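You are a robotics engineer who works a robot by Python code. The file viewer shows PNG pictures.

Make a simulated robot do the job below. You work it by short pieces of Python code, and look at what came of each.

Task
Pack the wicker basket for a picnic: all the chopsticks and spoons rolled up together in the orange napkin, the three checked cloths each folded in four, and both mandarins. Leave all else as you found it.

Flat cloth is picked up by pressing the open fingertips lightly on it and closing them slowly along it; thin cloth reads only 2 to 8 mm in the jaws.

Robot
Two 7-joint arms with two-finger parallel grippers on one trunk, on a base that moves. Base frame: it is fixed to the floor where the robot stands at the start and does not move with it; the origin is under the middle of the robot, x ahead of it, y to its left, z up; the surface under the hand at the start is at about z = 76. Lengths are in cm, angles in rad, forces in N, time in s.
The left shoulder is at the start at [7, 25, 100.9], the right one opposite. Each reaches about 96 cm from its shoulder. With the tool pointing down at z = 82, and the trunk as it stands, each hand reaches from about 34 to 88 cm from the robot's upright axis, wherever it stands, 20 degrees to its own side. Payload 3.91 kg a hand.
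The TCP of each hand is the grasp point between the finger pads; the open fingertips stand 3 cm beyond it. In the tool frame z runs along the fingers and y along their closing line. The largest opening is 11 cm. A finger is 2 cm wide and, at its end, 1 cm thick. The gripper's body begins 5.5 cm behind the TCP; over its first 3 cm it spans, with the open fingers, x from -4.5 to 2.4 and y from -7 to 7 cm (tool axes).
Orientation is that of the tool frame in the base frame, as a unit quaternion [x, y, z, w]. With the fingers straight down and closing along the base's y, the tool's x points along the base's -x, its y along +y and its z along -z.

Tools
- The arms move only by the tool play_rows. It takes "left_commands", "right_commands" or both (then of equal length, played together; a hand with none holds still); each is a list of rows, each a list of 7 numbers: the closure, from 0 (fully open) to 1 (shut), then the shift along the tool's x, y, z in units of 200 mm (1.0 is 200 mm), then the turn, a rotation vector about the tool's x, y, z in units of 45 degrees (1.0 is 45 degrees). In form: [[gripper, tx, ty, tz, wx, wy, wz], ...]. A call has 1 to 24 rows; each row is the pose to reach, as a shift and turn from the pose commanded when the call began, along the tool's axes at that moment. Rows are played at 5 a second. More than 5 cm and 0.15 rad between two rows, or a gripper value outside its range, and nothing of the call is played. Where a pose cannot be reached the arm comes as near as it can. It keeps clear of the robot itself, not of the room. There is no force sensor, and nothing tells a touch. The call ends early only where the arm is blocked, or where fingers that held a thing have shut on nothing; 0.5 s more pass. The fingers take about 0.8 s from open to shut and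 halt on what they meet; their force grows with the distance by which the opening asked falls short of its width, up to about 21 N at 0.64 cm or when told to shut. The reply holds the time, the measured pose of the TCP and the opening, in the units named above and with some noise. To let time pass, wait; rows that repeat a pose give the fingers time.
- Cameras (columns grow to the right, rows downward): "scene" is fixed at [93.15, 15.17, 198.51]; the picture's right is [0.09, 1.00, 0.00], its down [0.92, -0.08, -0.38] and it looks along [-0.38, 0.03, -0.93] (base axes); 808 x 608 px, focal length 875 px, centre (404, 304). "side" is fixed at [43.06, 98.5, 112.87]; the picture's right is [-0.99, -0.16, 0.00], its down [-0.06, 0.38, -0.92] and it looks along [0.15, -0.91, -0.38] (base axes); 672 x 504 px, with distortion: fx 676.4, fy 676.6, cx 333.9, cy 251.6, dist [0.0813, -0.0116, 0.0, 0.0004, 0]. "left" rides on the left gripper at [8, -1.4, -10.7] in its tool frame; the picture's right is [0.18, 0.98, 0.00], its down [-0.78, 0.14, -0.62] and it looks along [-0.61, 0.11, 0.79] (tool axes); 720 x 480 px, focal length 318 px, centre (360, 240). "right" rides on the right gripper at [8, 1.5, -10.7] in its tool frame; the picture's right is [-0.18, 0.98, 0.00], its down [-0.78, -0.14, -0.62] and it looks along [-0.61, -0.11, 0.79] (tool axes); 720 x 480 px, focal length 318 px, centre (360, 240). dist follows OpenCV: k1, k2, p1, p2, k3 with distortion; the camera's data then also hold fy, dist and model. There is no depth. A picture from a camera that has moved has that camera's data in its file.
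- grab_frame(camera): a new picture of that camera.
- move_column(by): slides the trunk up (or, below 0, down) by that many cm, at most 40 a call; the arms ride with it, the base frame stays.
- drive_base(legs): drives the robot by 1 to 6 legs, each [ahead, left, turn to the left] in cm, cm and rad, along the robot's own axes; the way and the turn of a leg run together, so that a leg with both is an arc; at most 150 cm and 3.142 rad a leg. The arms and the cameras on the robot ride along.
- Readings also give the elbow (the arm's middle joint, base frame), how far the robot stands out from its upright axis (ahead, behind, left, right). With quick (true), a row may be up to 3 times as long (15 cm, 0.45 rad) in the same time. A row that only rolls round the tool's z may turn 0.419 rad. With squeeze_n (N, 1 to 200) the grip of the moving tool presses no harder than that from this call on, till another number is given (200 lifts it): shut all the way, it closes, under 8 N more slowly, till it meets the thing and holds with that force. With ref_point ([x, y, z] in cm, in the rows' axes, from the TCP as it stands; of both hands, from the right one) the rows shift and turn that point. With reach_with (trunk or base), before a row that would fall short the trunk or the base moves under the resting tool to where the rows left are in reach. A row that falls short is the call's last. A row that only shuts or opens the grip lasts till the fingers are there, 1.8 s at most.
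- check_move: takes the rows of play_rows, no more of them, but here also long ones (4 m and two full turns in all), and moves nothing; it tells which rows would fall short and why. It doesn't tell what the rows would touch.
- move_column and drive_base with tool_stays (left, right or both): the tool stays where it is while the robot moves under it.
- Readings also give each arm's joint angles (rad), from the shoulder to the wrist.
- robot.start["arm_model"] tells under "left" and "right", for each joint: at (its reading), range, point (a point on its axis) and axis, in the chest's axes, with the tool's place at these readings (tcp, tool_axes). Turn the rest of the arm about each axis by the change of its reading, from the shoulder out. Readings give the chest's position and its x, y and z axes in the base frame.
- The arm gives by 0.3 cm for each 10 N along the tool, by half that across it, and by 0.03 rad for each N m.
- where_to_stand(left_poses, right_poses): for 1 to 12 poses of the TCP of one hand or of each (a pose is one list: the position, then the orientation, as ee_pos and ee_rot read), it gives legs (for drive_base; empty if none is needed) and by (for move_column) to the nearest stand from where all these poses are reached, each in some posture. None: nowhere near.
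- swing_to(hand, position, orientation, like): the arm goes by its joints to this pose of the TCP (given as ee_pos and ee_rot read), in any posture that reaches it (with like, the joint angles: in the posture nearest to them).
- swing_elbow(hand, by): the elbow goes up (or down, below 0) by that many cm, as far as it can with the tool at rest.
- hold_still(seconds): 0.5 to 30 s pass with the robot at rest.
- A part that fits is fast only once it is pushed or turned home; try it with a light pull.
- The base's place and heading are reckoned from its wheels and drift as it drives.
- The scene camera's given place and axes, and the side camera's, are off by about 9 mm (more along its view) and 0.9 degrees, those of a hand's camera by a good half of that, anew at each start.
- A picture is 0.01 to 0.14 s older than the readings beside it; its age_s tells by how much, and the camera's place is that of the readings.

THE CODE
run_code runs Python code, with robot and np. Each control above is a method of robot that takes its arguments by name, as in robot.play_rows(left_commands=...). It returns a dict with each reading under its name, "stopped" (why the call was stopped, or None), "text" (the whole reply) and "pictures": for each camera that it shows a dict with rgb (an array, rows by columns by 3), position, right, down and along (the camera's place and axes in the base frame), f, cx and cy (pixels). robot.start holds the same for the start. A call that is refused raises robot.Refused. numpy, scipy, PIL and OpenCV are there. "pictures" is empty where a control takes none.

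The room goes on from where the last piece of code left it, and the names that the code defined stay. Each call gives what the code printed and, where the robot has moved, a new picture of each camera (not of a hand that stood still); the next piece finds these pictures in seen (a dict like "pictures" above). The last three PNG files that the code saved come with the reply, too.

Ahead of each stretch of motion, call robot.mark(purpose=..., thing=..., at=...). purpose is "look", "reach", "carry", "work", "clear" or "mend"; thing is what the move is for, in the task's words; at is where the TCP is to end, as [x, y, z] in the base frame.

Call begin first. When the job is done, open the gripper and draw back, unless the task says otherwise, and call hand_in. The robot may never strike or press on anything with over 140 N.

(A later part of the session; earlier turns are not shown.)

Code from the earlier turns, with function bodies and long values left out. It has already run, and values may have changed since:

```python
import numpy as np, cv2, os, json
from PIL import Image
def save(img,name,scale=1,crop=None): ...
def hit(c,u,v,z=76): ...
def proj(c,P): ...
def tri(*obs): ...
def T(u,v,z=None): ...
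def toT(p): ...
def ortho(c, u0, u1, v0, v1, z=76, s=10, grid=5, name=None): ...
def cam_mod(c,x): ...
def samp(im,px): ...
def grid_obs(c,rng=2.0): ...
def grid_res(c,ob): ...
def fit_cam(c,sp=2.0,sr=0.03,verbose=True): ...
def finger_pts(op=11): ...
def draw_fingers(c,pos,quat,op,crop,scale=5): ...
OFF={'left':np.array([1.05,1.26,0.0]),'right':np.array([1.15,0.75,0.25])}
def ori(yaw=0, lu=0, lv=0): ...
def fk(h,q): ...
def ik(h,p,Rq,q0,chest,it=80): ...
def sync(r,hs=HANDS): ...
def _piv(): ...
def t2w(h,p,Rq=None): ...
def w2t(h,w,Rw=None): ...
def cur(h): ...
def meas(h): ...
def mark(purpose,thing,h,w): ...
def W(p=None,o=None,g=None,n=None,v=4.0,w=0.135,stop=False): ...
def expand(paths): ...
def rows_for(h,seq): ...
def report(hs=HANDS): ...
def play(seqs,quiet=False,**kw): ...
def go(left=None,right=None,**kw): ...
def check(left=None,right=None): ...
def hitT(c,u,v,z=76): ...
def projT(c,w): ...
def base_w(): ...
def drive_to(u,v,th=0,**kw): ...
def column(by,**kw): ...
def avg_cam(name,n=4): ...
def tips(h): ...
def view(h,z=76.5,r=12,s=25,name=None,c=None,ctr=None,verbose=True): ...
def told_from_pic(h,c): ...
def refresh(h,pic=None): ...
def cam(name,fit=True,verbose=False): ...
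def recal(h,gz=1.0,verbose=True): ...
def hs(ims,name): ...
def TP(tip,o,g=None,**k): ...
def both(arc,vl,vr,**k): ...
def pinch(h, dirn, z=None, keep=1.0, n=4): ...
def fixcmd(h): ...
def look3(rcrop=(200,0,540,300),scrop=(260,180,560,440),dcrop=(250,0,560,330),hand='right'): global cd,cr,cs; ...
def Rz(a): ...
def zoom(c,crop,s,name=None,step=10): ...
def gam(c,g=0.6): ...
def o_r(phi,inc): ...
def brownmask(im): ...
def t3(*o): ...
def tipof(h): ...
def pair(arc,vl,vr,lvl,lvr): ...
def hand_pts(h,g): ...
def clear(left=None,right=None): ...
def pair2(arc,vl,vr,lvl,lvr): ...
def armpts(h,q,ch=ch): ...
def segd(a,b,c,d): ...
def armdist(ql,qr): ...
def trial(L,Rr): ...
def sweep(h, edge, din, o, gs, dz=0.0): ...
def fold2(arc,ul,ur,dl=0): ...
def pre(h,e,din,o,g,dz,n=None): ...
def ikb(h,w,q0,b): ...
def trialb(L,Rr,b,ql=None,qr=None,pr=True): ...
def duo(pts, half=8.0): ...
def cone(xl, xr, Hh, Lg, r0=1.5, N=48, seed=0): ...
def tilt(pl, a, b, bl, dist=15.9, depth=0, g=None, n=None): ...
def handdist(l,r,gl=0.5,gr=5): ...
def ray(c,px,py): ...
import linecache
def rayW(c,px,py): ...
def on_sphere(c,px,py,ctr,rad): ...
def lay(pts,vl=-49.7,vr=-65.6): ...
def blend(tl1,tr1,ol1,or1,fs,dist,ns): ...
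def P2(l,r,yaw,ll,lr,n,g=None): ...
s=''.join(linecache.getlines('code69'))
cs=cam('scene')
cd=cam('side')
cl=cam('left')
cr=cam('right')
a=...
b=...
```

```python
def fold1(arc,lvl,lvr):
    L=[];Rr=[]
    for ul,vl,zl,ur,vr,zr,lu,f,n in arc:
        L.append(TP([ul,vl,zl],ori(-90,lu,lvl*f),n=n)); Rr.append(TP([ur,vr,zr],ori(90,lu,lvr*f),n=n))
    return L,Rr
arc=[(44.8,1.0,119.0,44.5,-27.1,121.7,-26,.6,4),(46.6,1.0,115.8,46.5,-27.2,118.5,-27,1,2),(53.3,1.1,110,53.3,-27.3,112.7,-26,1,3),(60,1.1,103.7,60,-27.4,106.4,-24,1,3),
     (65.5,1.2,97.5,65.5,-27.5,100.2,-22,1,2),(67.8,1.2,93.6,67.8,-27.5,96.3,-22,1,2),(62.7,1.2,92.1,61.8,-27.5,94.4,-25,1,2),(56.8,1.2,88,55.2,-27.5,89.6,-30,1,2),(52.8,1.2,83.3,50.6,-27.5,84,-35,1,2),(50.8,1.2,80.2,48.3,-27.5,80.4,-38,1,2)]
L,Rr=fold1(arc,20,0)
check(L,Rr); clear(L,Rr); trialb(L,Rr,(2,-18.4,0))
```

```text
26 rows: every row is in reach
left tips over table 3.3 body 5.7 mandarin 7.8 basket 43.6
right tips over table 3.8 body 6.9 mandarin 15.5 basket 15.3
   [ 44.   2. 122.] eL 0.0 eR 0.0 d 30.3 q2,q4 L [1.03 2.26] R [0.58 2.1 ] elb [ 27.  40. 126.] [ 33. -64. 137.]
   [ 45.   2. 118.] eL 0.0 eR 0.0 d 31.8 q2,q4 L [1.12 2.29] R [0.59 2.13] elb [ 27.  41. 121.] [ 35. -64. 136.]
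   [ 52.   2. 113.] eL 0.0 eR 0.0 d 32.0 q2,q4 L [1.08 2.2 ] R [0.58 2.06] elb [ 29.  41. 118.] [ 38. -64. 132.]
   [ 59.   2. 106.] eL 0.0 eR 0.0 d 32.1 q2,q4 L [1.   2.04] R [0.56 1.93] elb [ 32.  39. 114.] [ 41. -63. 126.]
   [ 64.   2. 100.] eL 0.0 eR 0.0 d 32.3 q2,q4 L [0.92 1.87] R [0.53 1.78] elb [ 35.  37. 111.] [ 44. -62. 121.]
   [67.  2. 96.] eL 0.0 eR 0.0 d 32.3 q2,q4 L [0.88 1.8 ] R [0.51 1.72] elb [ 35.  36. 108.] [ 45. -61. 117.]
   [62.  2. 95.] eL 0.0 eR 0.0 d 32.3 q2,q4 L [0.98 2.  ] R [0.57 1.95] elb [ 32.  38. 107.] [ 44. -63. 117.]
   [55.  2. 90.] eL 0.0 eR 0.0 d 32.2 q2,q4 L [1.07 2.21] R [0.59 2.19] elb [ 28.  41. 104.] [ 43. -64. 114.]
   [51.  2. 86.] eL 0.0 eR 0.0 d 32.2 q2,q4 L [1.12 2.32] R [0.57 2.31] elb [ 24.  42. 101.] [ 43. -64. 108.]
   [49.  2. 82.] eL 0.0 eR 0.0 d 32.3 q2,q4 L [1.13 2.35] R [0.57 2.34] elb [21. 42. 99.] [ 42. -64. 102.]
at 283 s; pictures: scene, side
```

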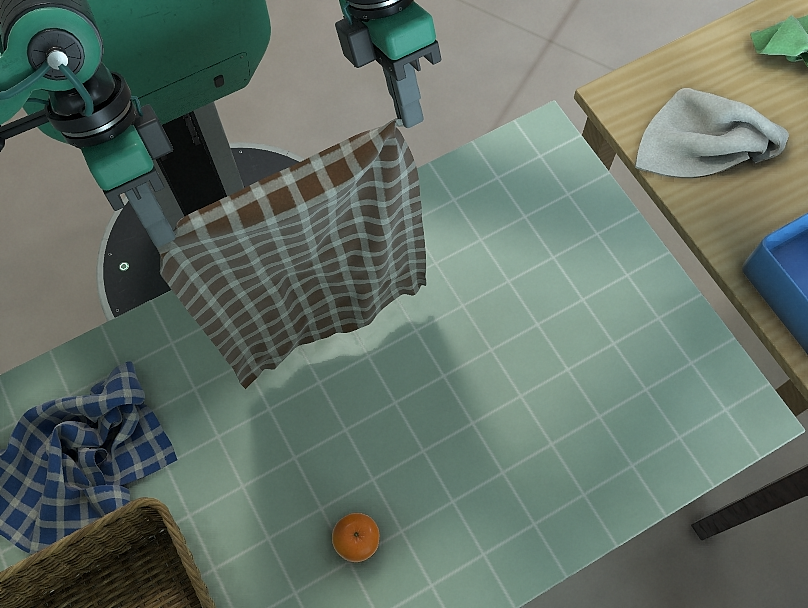

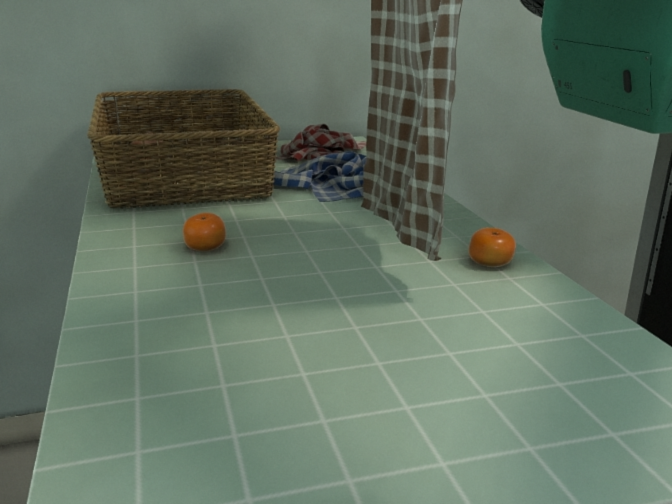

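```python
mark('work','brown checked cloth','right',Rr[-1]['p'])
r=go(L[:6],Rr[:6])
cl=recal('left'); cr=recal('right'); print(tipof('left'),tipof('right'))
cs=avg_cam('scene',3); cd=avg_cam('side',3)
hs([ortho(cl,40,74,-34,8,z=76.2,s=16,grid=2),ortho(cr,40,74,-34,8,z=76.2,s=16,grid=2)],'o.png')
ortho(cs,40,74,-34,8,z=76.2,s=22,grid=2,name='a.png');
```

```text
t 286.6 rows 17
left at [66.52  2.25 96.35] err [-0.22  0.02  0.14] rot err 0.003 open 0.17 q [ 1.84  0.88 -1.94  1.82  1.61 -0.87 -0.7 ]
right at [ 66.46 -27.46  99.07] err [-0.22  0.04 -0.01] rot err 0.006 open 0.2 q [ 1.75  0.5  -1.72  1.74  1.35 -1.36 -0.31]
n 139 med 0.03 dpos(T) [ 0.2  -0.08 -0.57] drot deg [-0.03  0.48 -0.32]
left tcp by grid [66.58  2.05 95.82] minus believed [ 0.1 -0.1 -0.6]
n 70 med 0.05 dpos(T) [ 0.14  0.   -0.56] drot deg [-0.55 -0.76 -0.1 ]
right tcp by grid [ 66.8  -27.4   98.52] minus believed [ 0.29 -0.1  -0.57]
[67.9  1.1 93. ] [ 68.09 -27.6   95.73]
at 287 s; pictures: scene, right, left, side, o.png, a.png
```

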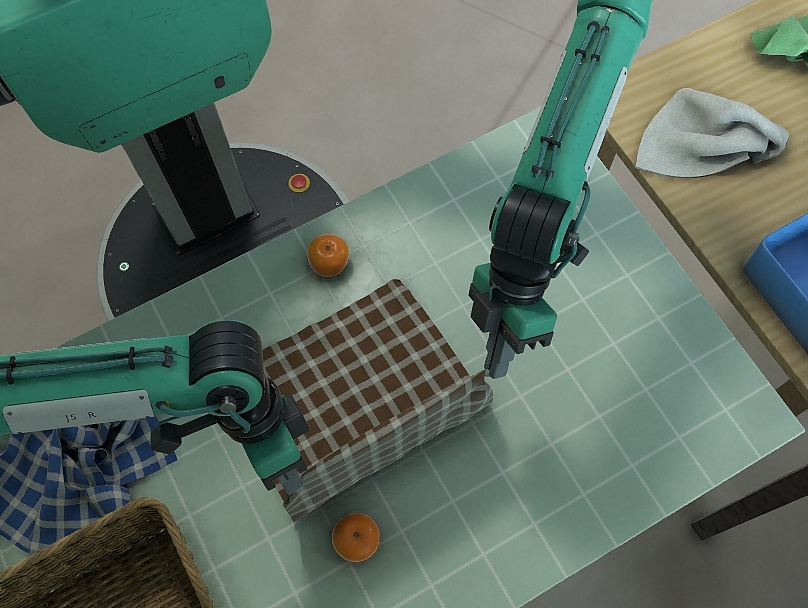

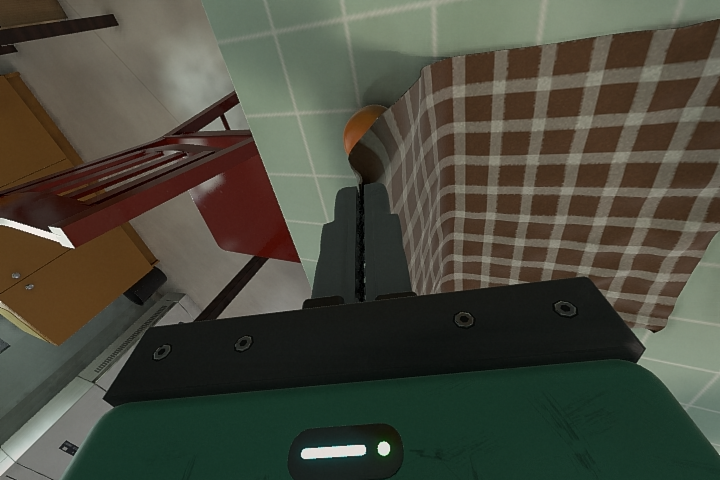

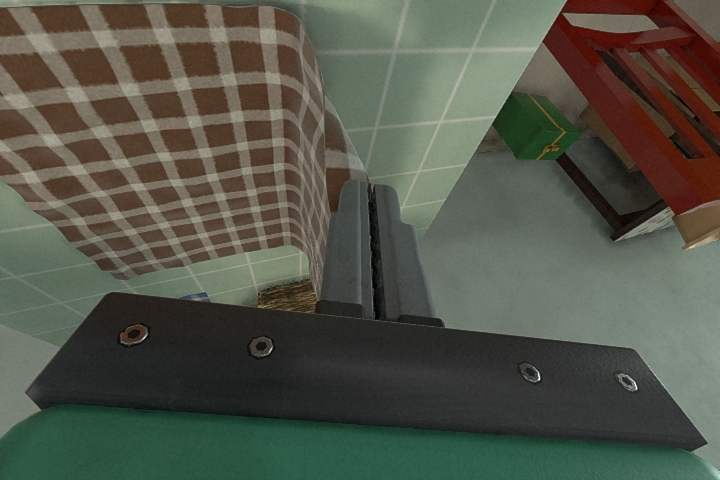

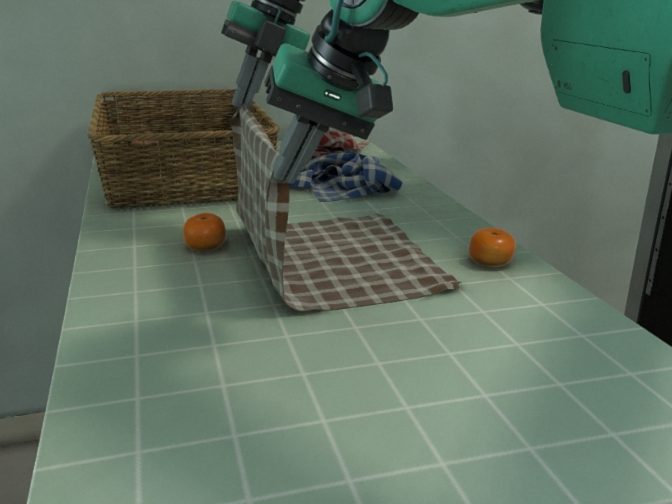

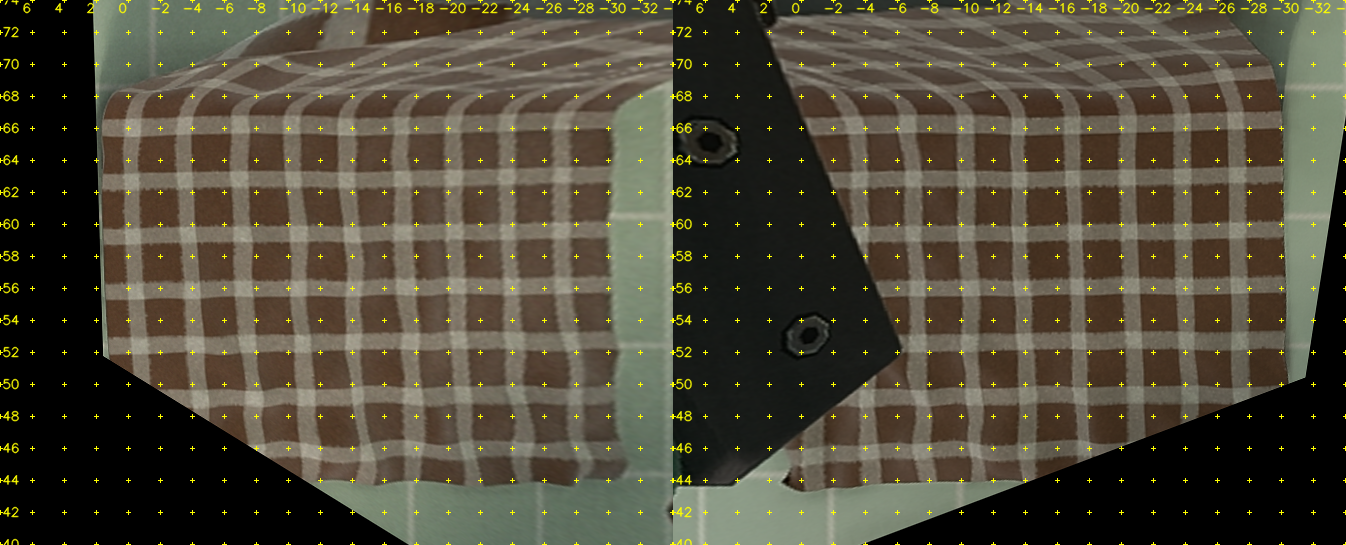

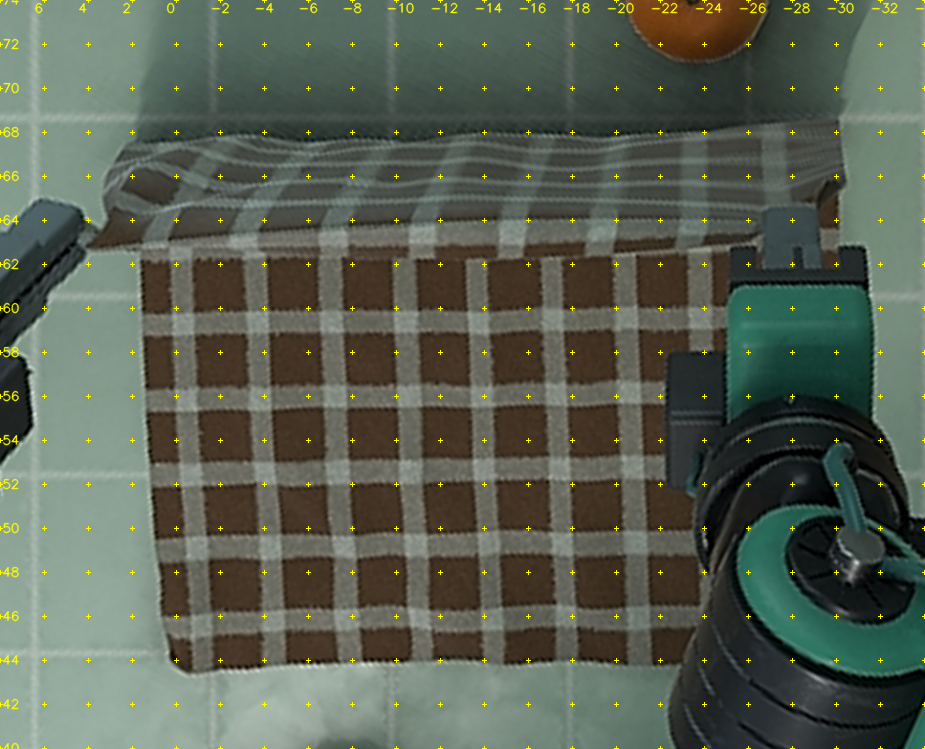

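```python
arc=[(64.5,1.0,94.8,64.3,-27.7,97.4,-23,1,2),(59.5,0.8,92.6,58.4,-27.9,94.6,-26,1,2),(54,0.5,88,52.2,-28.2,89.2,-30,1,2),(50.2,0.3,83.2,48,-28.4,83.8,-33,1,2),(48.3,0.1,79.8,45.9,-28.6,79.8,-35,1,2)]
L,Rr=fold1(arc,20,0)
check(L,Rr); clear(L,Rr); trialb(L[-2:],Rr[-2:],(2,-18.4,0))
r=go(L,Rr)
cl=recal('left'); cr=recal('right'); print(tipof('left'),tipof('right'))
cs=avg_cam('scene',3); cd=avg_cam('side',3)
ortho(cs,38,72,-34,8,z=76.4,s=24,grid=2,name='a.png');
hs([zoom(gam(cl,.8),(230,60,490,280),3,step=20),zoom(gam(cr,.8),(230,60,490,280),3,step=20)],'b.png')
```

```text
11 rows: every row is in reach
left tips over table 2.9 body 5.8 mandarin 6.2 basket 43.1
right tips over table 3.2 body 6.9 mandarin 15.8 basket 15.2
   [49.  1. 86.] eL 0.0 eR 0.0 d 32.2 q2,q4 L [1.14 2.38] R [0.59 2.37] elb [ 25.  42. 104.] [ 43. -64. 109.]
   [47.  1. 82.] eL 0.0 eR 0.0 d 32.2 q2,q4 L [1.13 2.39] R [0.6  2.38] elb [ 23.  42. 100.] [ 41. -64. 102.]
t 291.5 rows 11
left at [46.7   1.17 82.12] err [0.02 0.04 0.01] rot err 0.002 open 0.17 q [ 1.49  1.11 -2.07  2.41  0.42 -0.85  0.08]
right at [ 44.21 -28.65  82.22] err [ 0.03 -0.05 -0.04] rot err 0.004 open 0.2 q [ 1.48  0.51 -2.03  2.39  0.57 -1.55  0.46]
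n 119 med 0.05 dpos(T) [-0.31  0.07 -0.03] drot deg [-0.23  0.55 -0.46]
left tcp by grid [46.22  1.07 82.17] minus believed [-0.43  0.01 -0.04]
n 120 med 0.07 dpos(T) [-0.48  0.25 -0.33] drot deg [-0.15 -0.84  0.01]
right tcp by grid [ 43.82 -28.27  82.01] minus believed [-0.36  0.23 -0.25]
[47.87  0.11 79.76] [ 45.54 -28.37  79.55]
at 292 s; pictures: scene, right, left, side, a.png, b.png
```

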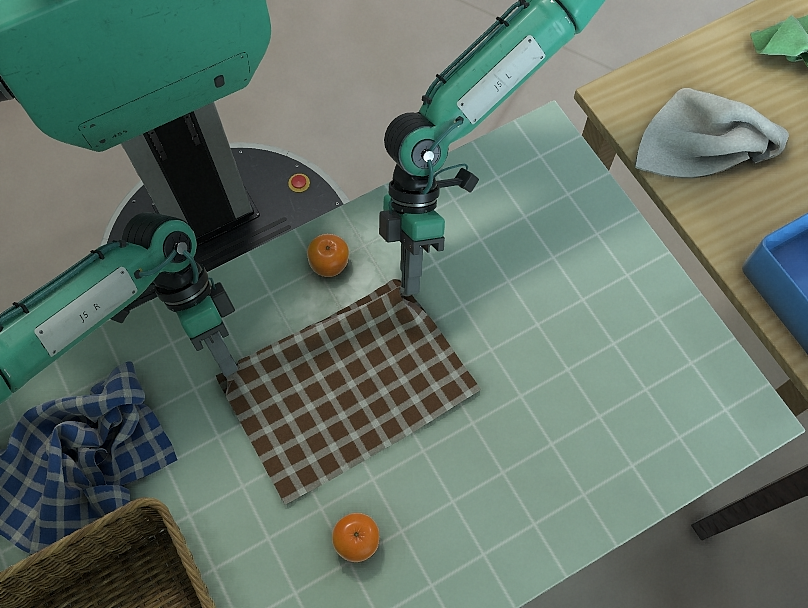

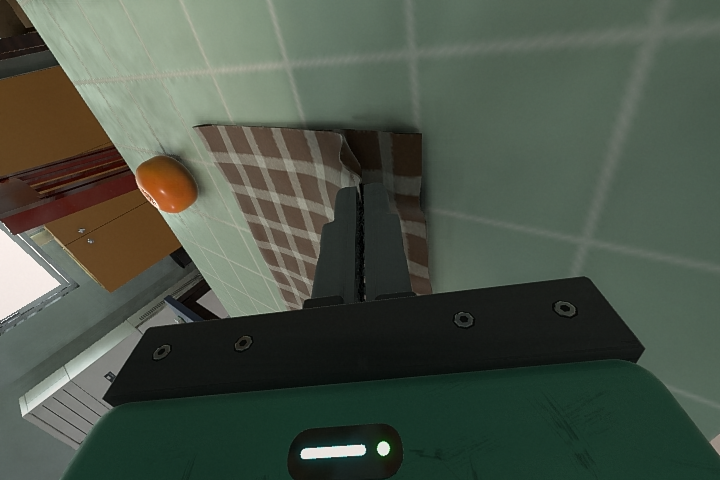

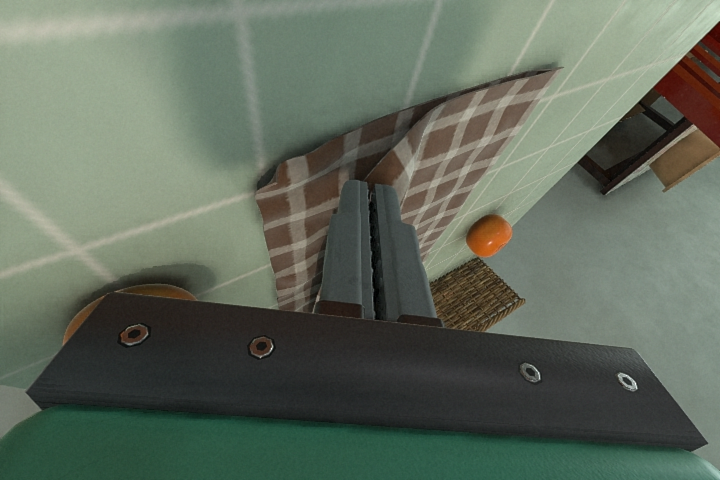

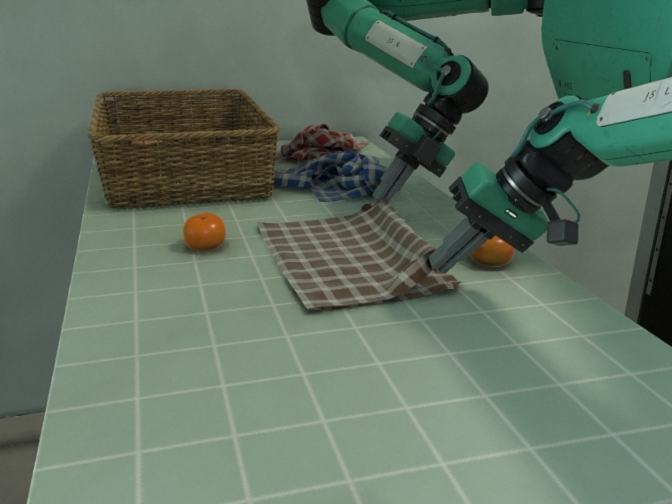

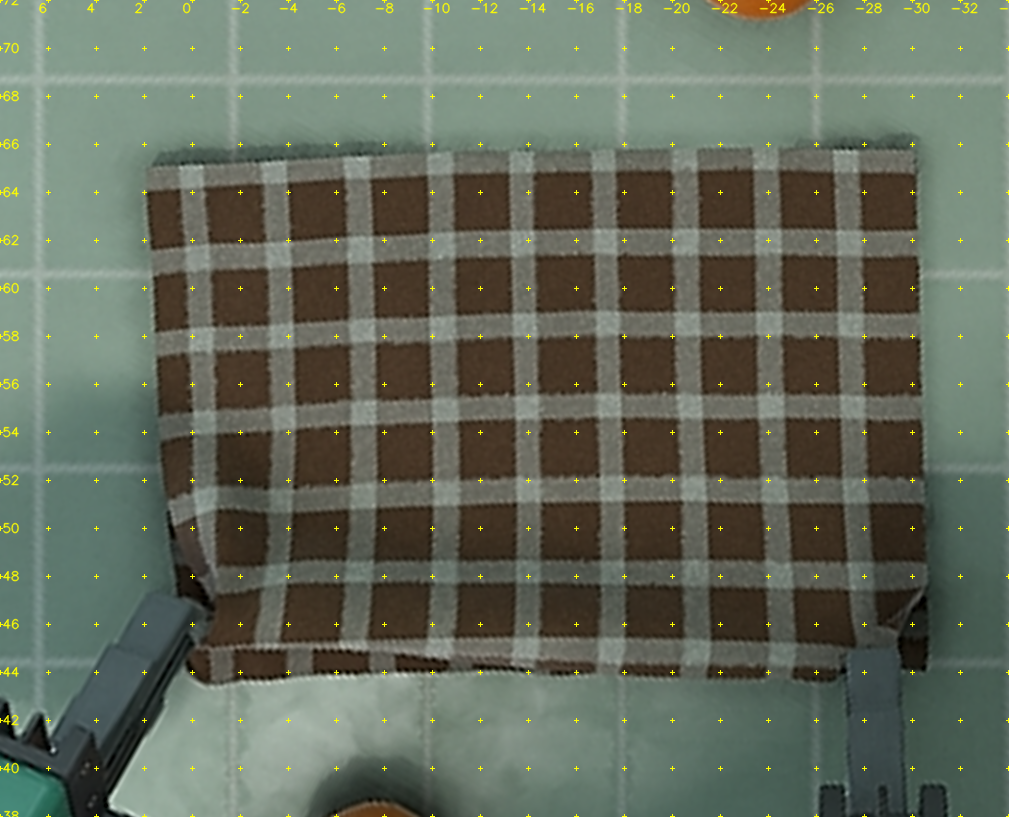

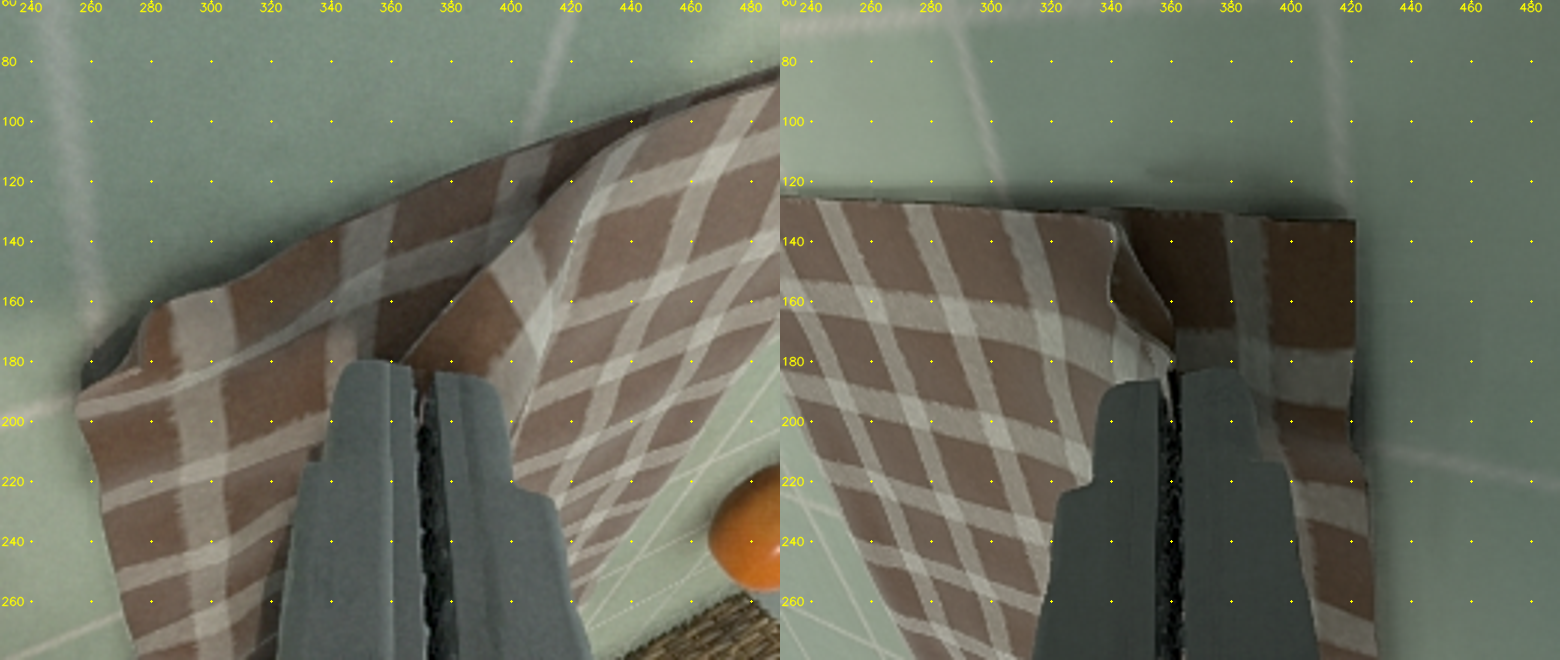

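```python
L=[TP([47.2,0.2,78.4],ori(-90,-34,20),n=1),TP([47.0,0.3,79.0],ori(-90,-32,18),2.4,n=2),TP([46,0.8,82.5],ori(-92,-24,12),3.0,n=2),TP([51,-4,86],ori(-115,-10,4),3.6),TP([58.5,-17,86],ori(-150,-2,0),3.6),TP([62.8,-28.6,82],ori(-180,0,-3),3.6)]
Rr=[TP([45.2,-28.5,78.1],ori(90,-35,0),n=1),TP([45.0,-28.5,78.7],ori(90,-33,0),2.4,n=2),TP([43.3,-28.5,81.5],ori(88,-27,0),3.0,n=2),TP([44.5,-29,84.5],ori(65,-15,0),3.6),TP([46,-29.2,84.5],ori(30,-5,-1),3.6),TP([46.8,-29.2,82],ori(0,0,-3),3.6)]
check(L,Rr); clear(L,Rr); trialb(L[2:],Rr[2:],(2,-18.4,0))
```

```text
18 rows: every row is in reach
left tips over table 1.6 body 4.5 mandarin 5.5 basket 7.8
right tips over table 1.5 body 5.2 mandarin 15.0 basket 12.0
   [45.  1. 85.] eL 0.0 eR 0.0 d 31.6 q2,q4 L [1.09 2.44] R [0.57 2.42] elb [ 27.  41. 105.] [ 43. -64. 107.]
   [50. -4. 89.] eL 0.0 eR 0.0 d 26.8 q2,q4 L [0.79 2.17] R [0.62 2.34] elb [ 38.  33. 110.] [ 43. -65. 111.]
   [ 58. -17.  89.] eL 0.0 eR 0.0 d 18.0 q2,q4 L [0.35 1.68] R [0.65 2.21] elb [ 47.  18. 113.] [ 42. -66. 111.]
   [ 63. -29.  85.] eL 0.0 eR 0.0 d 15.0 q2,q4 L [-0.01  1.22] R [0.67 2.12] elb [ 49.   4. 109.] [ 41. -67. 108.]
at 292 s; pictures: scene, side
```

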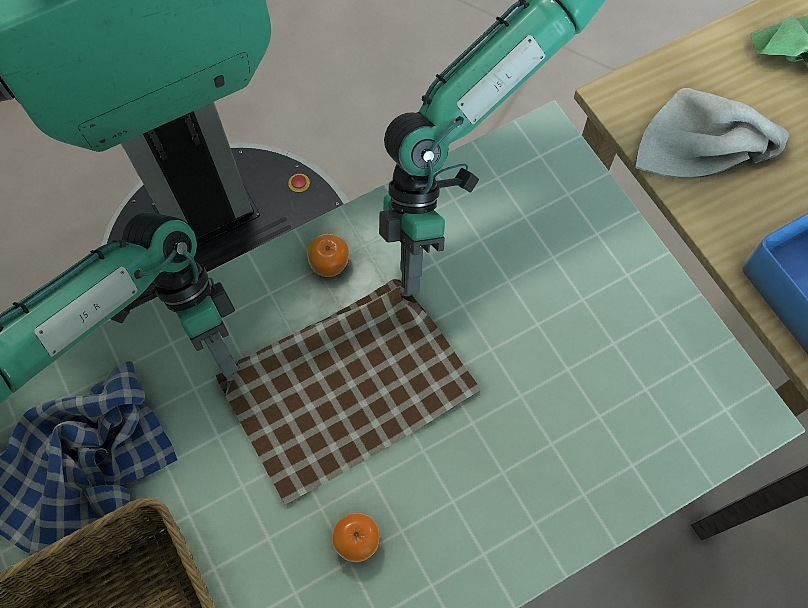

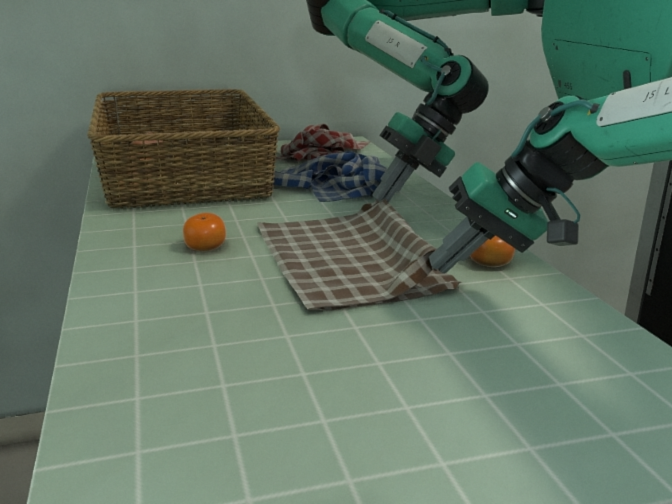

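```python
mark('clear','brown checked cloth','right',Rr[2]['p'])
r=go(L[:3],Rr[:3])
cl=cam('left'); cr=cam('right'); cs=avg_cam('scene',3)
ortho(cs,38,72,-34,8,z=76.4,s=24,grid=2,name='a.png');
hs([zoom(gam(cl,.8),(230,60,490,280),3,step=20),zoom(gam(cr,.8),(230,60,490,280),3,step=20)],'b.png')
```

```text
t 293.0 rows 5
left at [44.75  1.52 85.25] err [-0.06  0.1   0.07] rot err 0.005 open 3.0 q [ 1.66  1.04 -2.06  2.45  0.83 -1.04 -0.03]
right at [ 41.91 -28.65  84.12] err [-0.03 -0.15 -0.05] rot err 0.007 open 3.0 q [ 1.52  0.55 -1.96  2.43  0.78 -1.52  0.45]
at 293 s; pictures: scene, right, left, side, a.png, b.png
```

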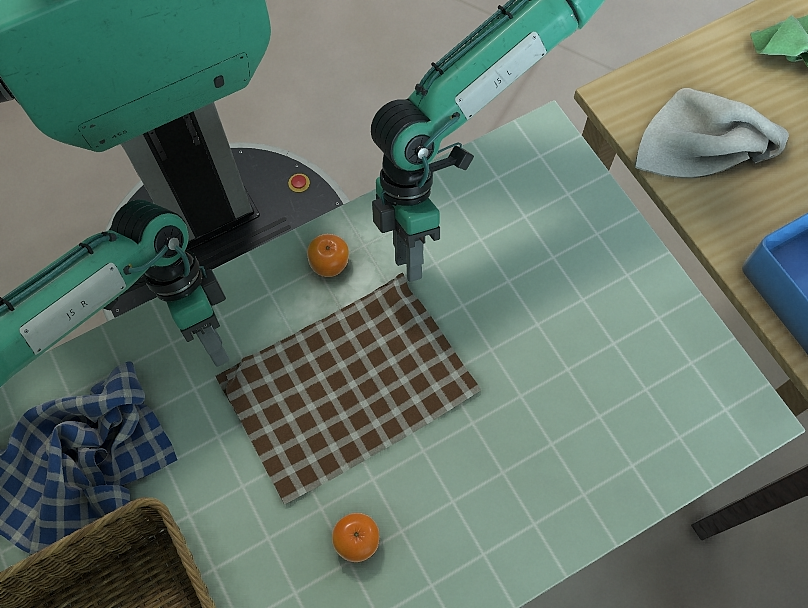

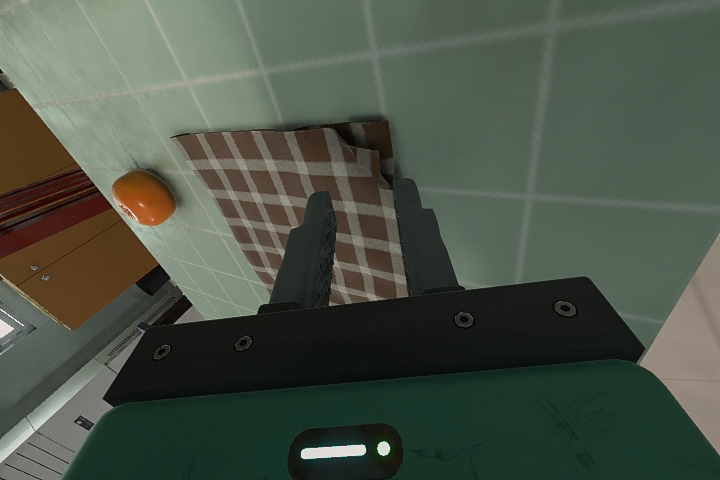

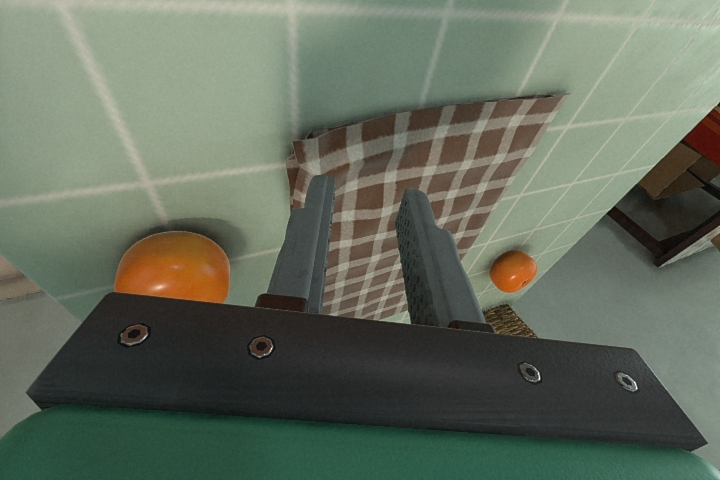

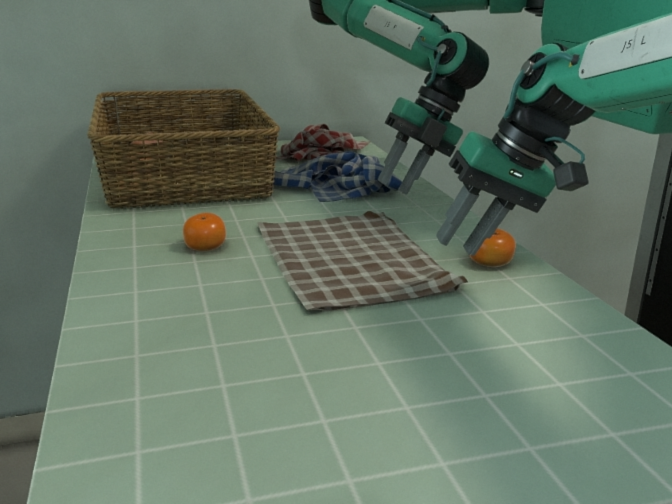

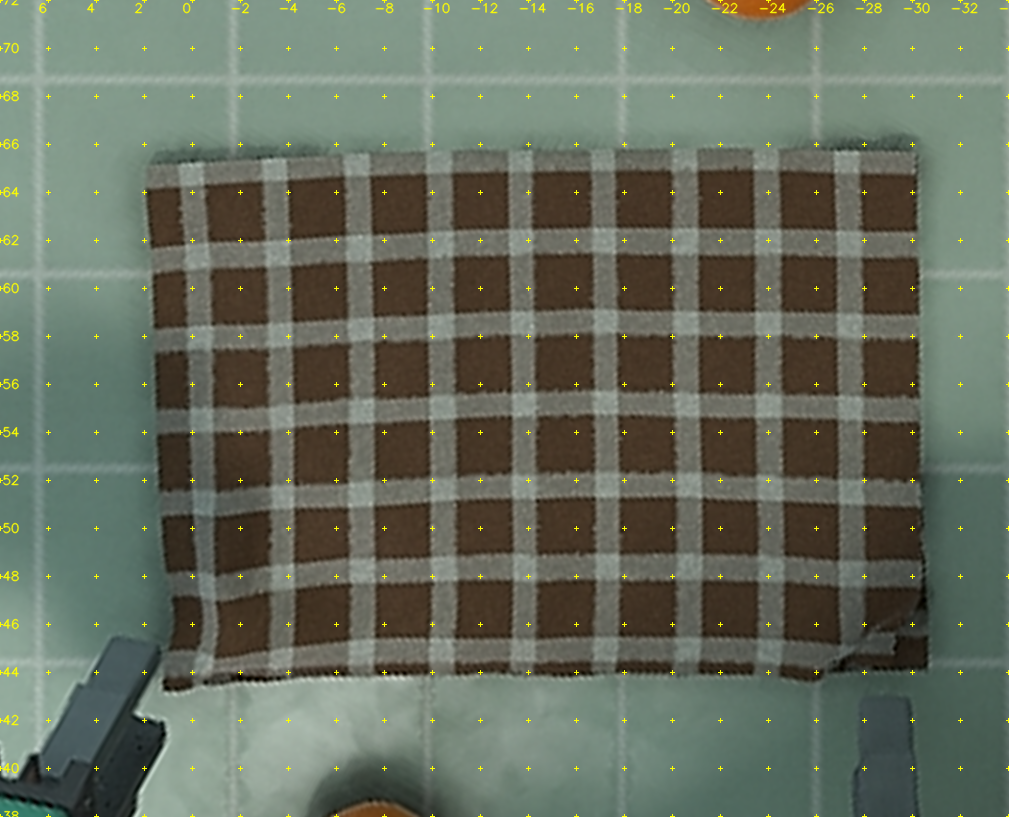

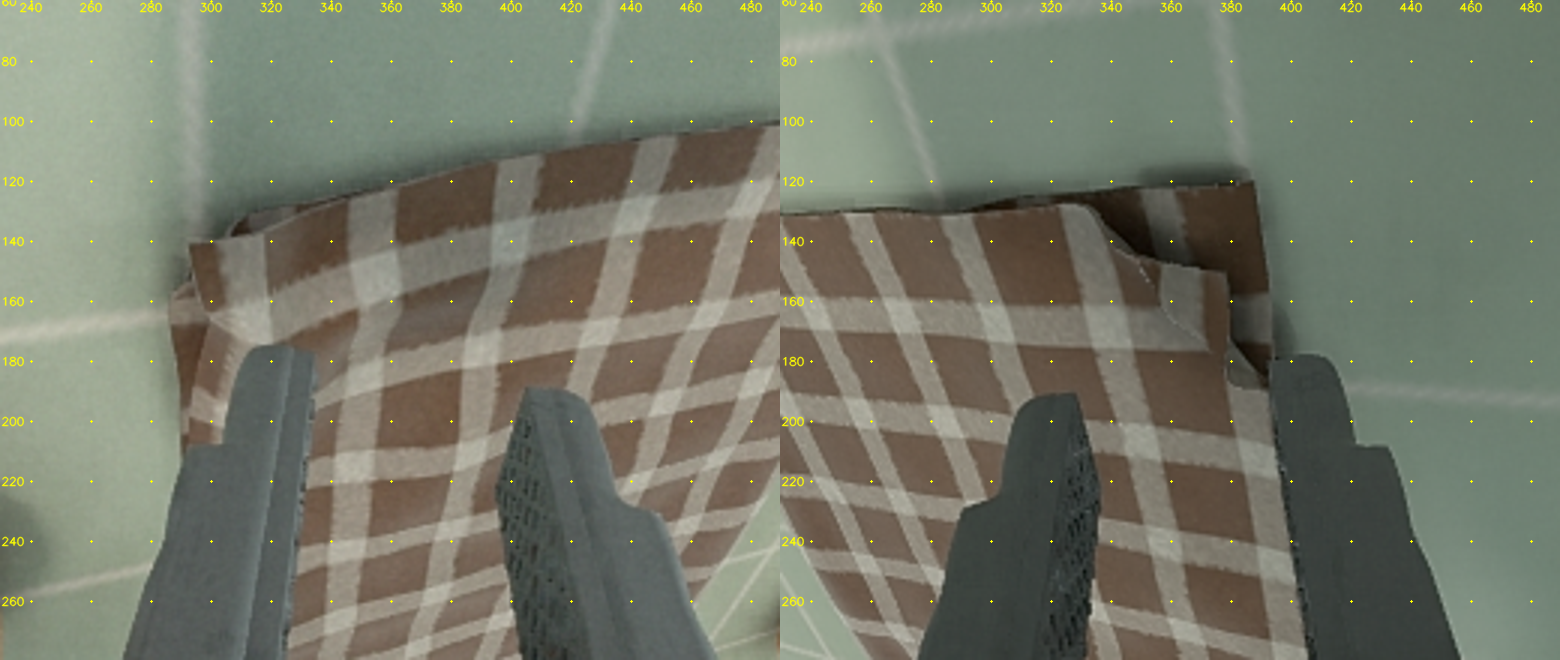

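```python
L[-1]=TP([63.2,-28.8,81],ori(-180,0,-3),3.6); Rr[-1]=TP([47.6,-29.2,81],ori(0,0,-3),3.6)
mark('reach','brown checked cloth','right',[47.7,-29,79.1])
r=go(L[3:],Rr[3:])
cl=recal('left'); cr=recal('right'); report()
hs([view('left',c=cl,z=76.4,r=6,s=50),view('right',c=cr,z=76.3,r=6,s=50)],'o.png')
```

```text
t 296.7 rows 13
left at [ 63.23 -28.97  83.92] err [ 0.03 -0.01 -0.08] rot err 0.006 open 3.6 q [ 1.61 -0.04 -1.9   1.2   1.71 -1.33 -1.92]
right at [ 47.6  -29.47  83.91] err [-0.   -0.11 -0.08] rot err 0.004 open 3.5 q [ 1.38  0.66 -1.63  2.1   1.36 -1.45  1.44]
n 42 med 0.07 dpos(T) [ 0.44 -0.6  -0.11] drot deg [ 0.64  0.26 -0.14]
left tcp by grid [ 63.48 -29.6   83.87] minus believed [ 0.39 -0.47 -0.09]
n 51 med 0.08 dpos(T) [ 0.18 -0.   -0.  ] drot deg [-0.05 -0.11  0.06]
right tcp by grid [ 47.84 -29.43  83.94] minus believed [ 0.2  -0.    0.02]
left at [ 63.48 -29.6   83.87] err [-0.11 -0.17 -0.04] rot err 0.003 open 3.6 q [ 1.61 -0.04 -1.9   1.2   1.71 -1.33 -1.92]
right at [ 47.84 -29.43  83.94] err [ 0.03 -0.07 -0.07] rot err 0.006 open 3.5 q [ 1.38  0.66 -1.63  2.1   1.36 -1.45  1.44]
at 297 s; pictures: scene, right, left, side, o.png
```

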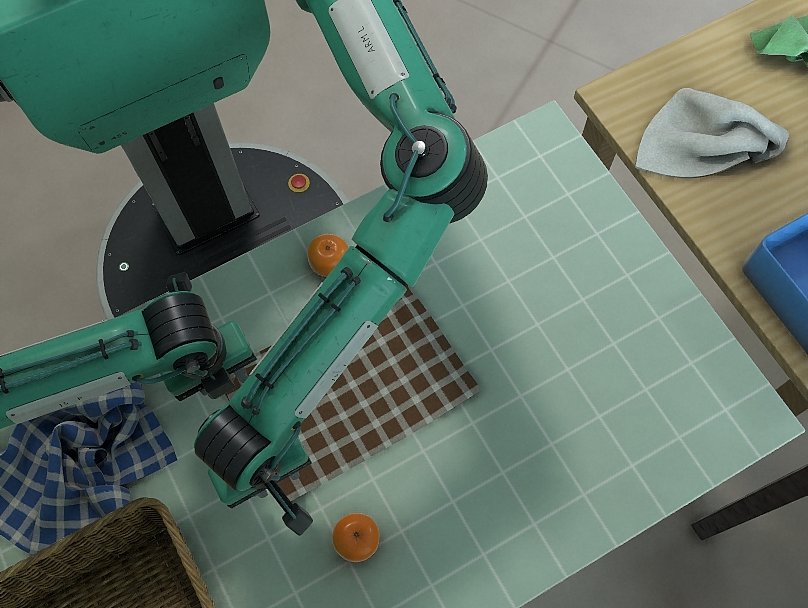

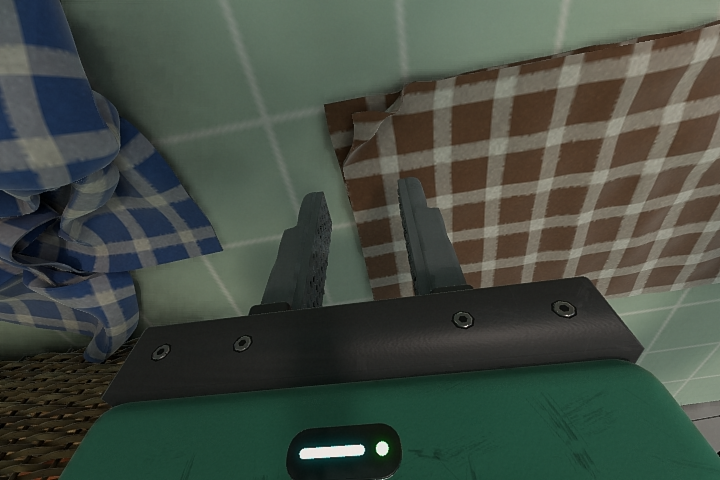

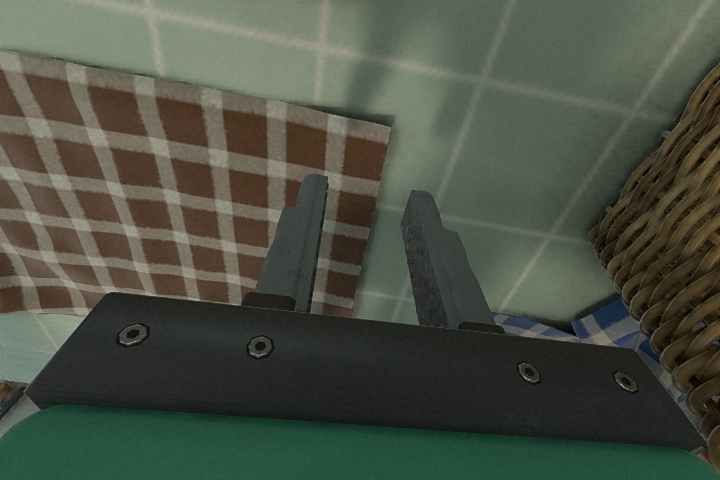

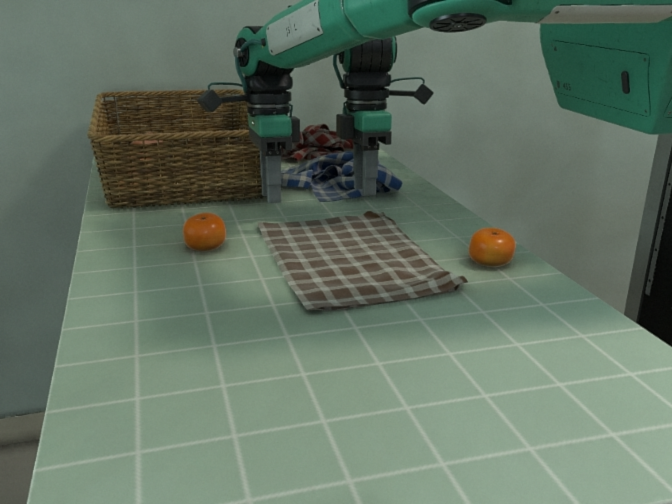

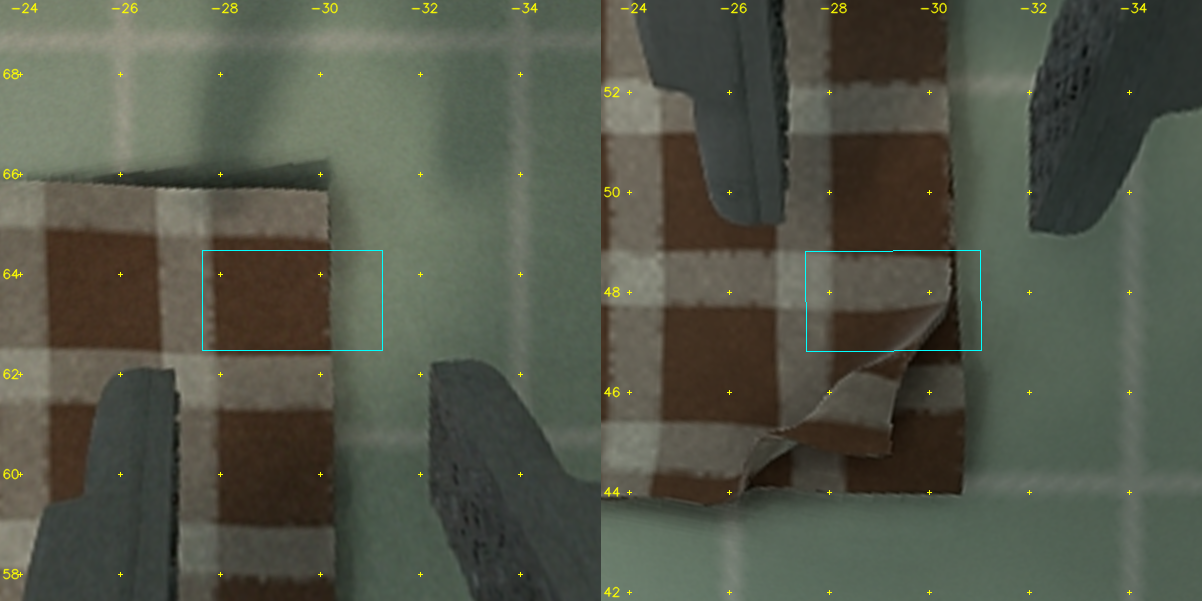

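```python
ol=ori(-180,0,-4.5); orr=ori(0,0,-4.5)
el=np.array([63.3,-27.05,76.1]); er=np.array([47.9,-27.45,76.12])
gs=[(3.55,2),(0.7,5),(0,1)]
L=sweep('left',el,(0,1),ol,[(3.55,None)],1.5)+sweep('left',el,(0,1),ol,gs)+sweep('left',el,(0,1),ol,[(0,2)],0.15)
Rr=sweep('right',er,(0,1),orr,[(3.55,None)],1.5)+sweep('right',er,(0,1),orr,gs)+sweep('right',er,(0,1),orr,[(0,2)],0.15)
r=go(L,Rr)
cl=cam('left'); cr=cam('right')
hs([zoom(gam(cl,.8),(270,110,480,300),3,step=20),zoom(gam(cr,.8),(260,110,470,300),3,step=20)],'o.png')
```

```text
t 299.3 rows 11
left at [ 63.26 -27.48  79.29] err [-0.04  0.03  0.07] rot err 0.004 open 0.59 q [ 1.56 -0.03 -1.96  1.21  1.67 -1.28 -1.92]
right at [ 47.96 -28.03  79.47] err [ 0.06 -0.12  0.22] rot err 0.011 open 0.36 q [ 1.31  0.62 -1.67  2.05  1.26 -1.36  1.44]
at 299 s; pictures: scene, right, left, side, o.png
```

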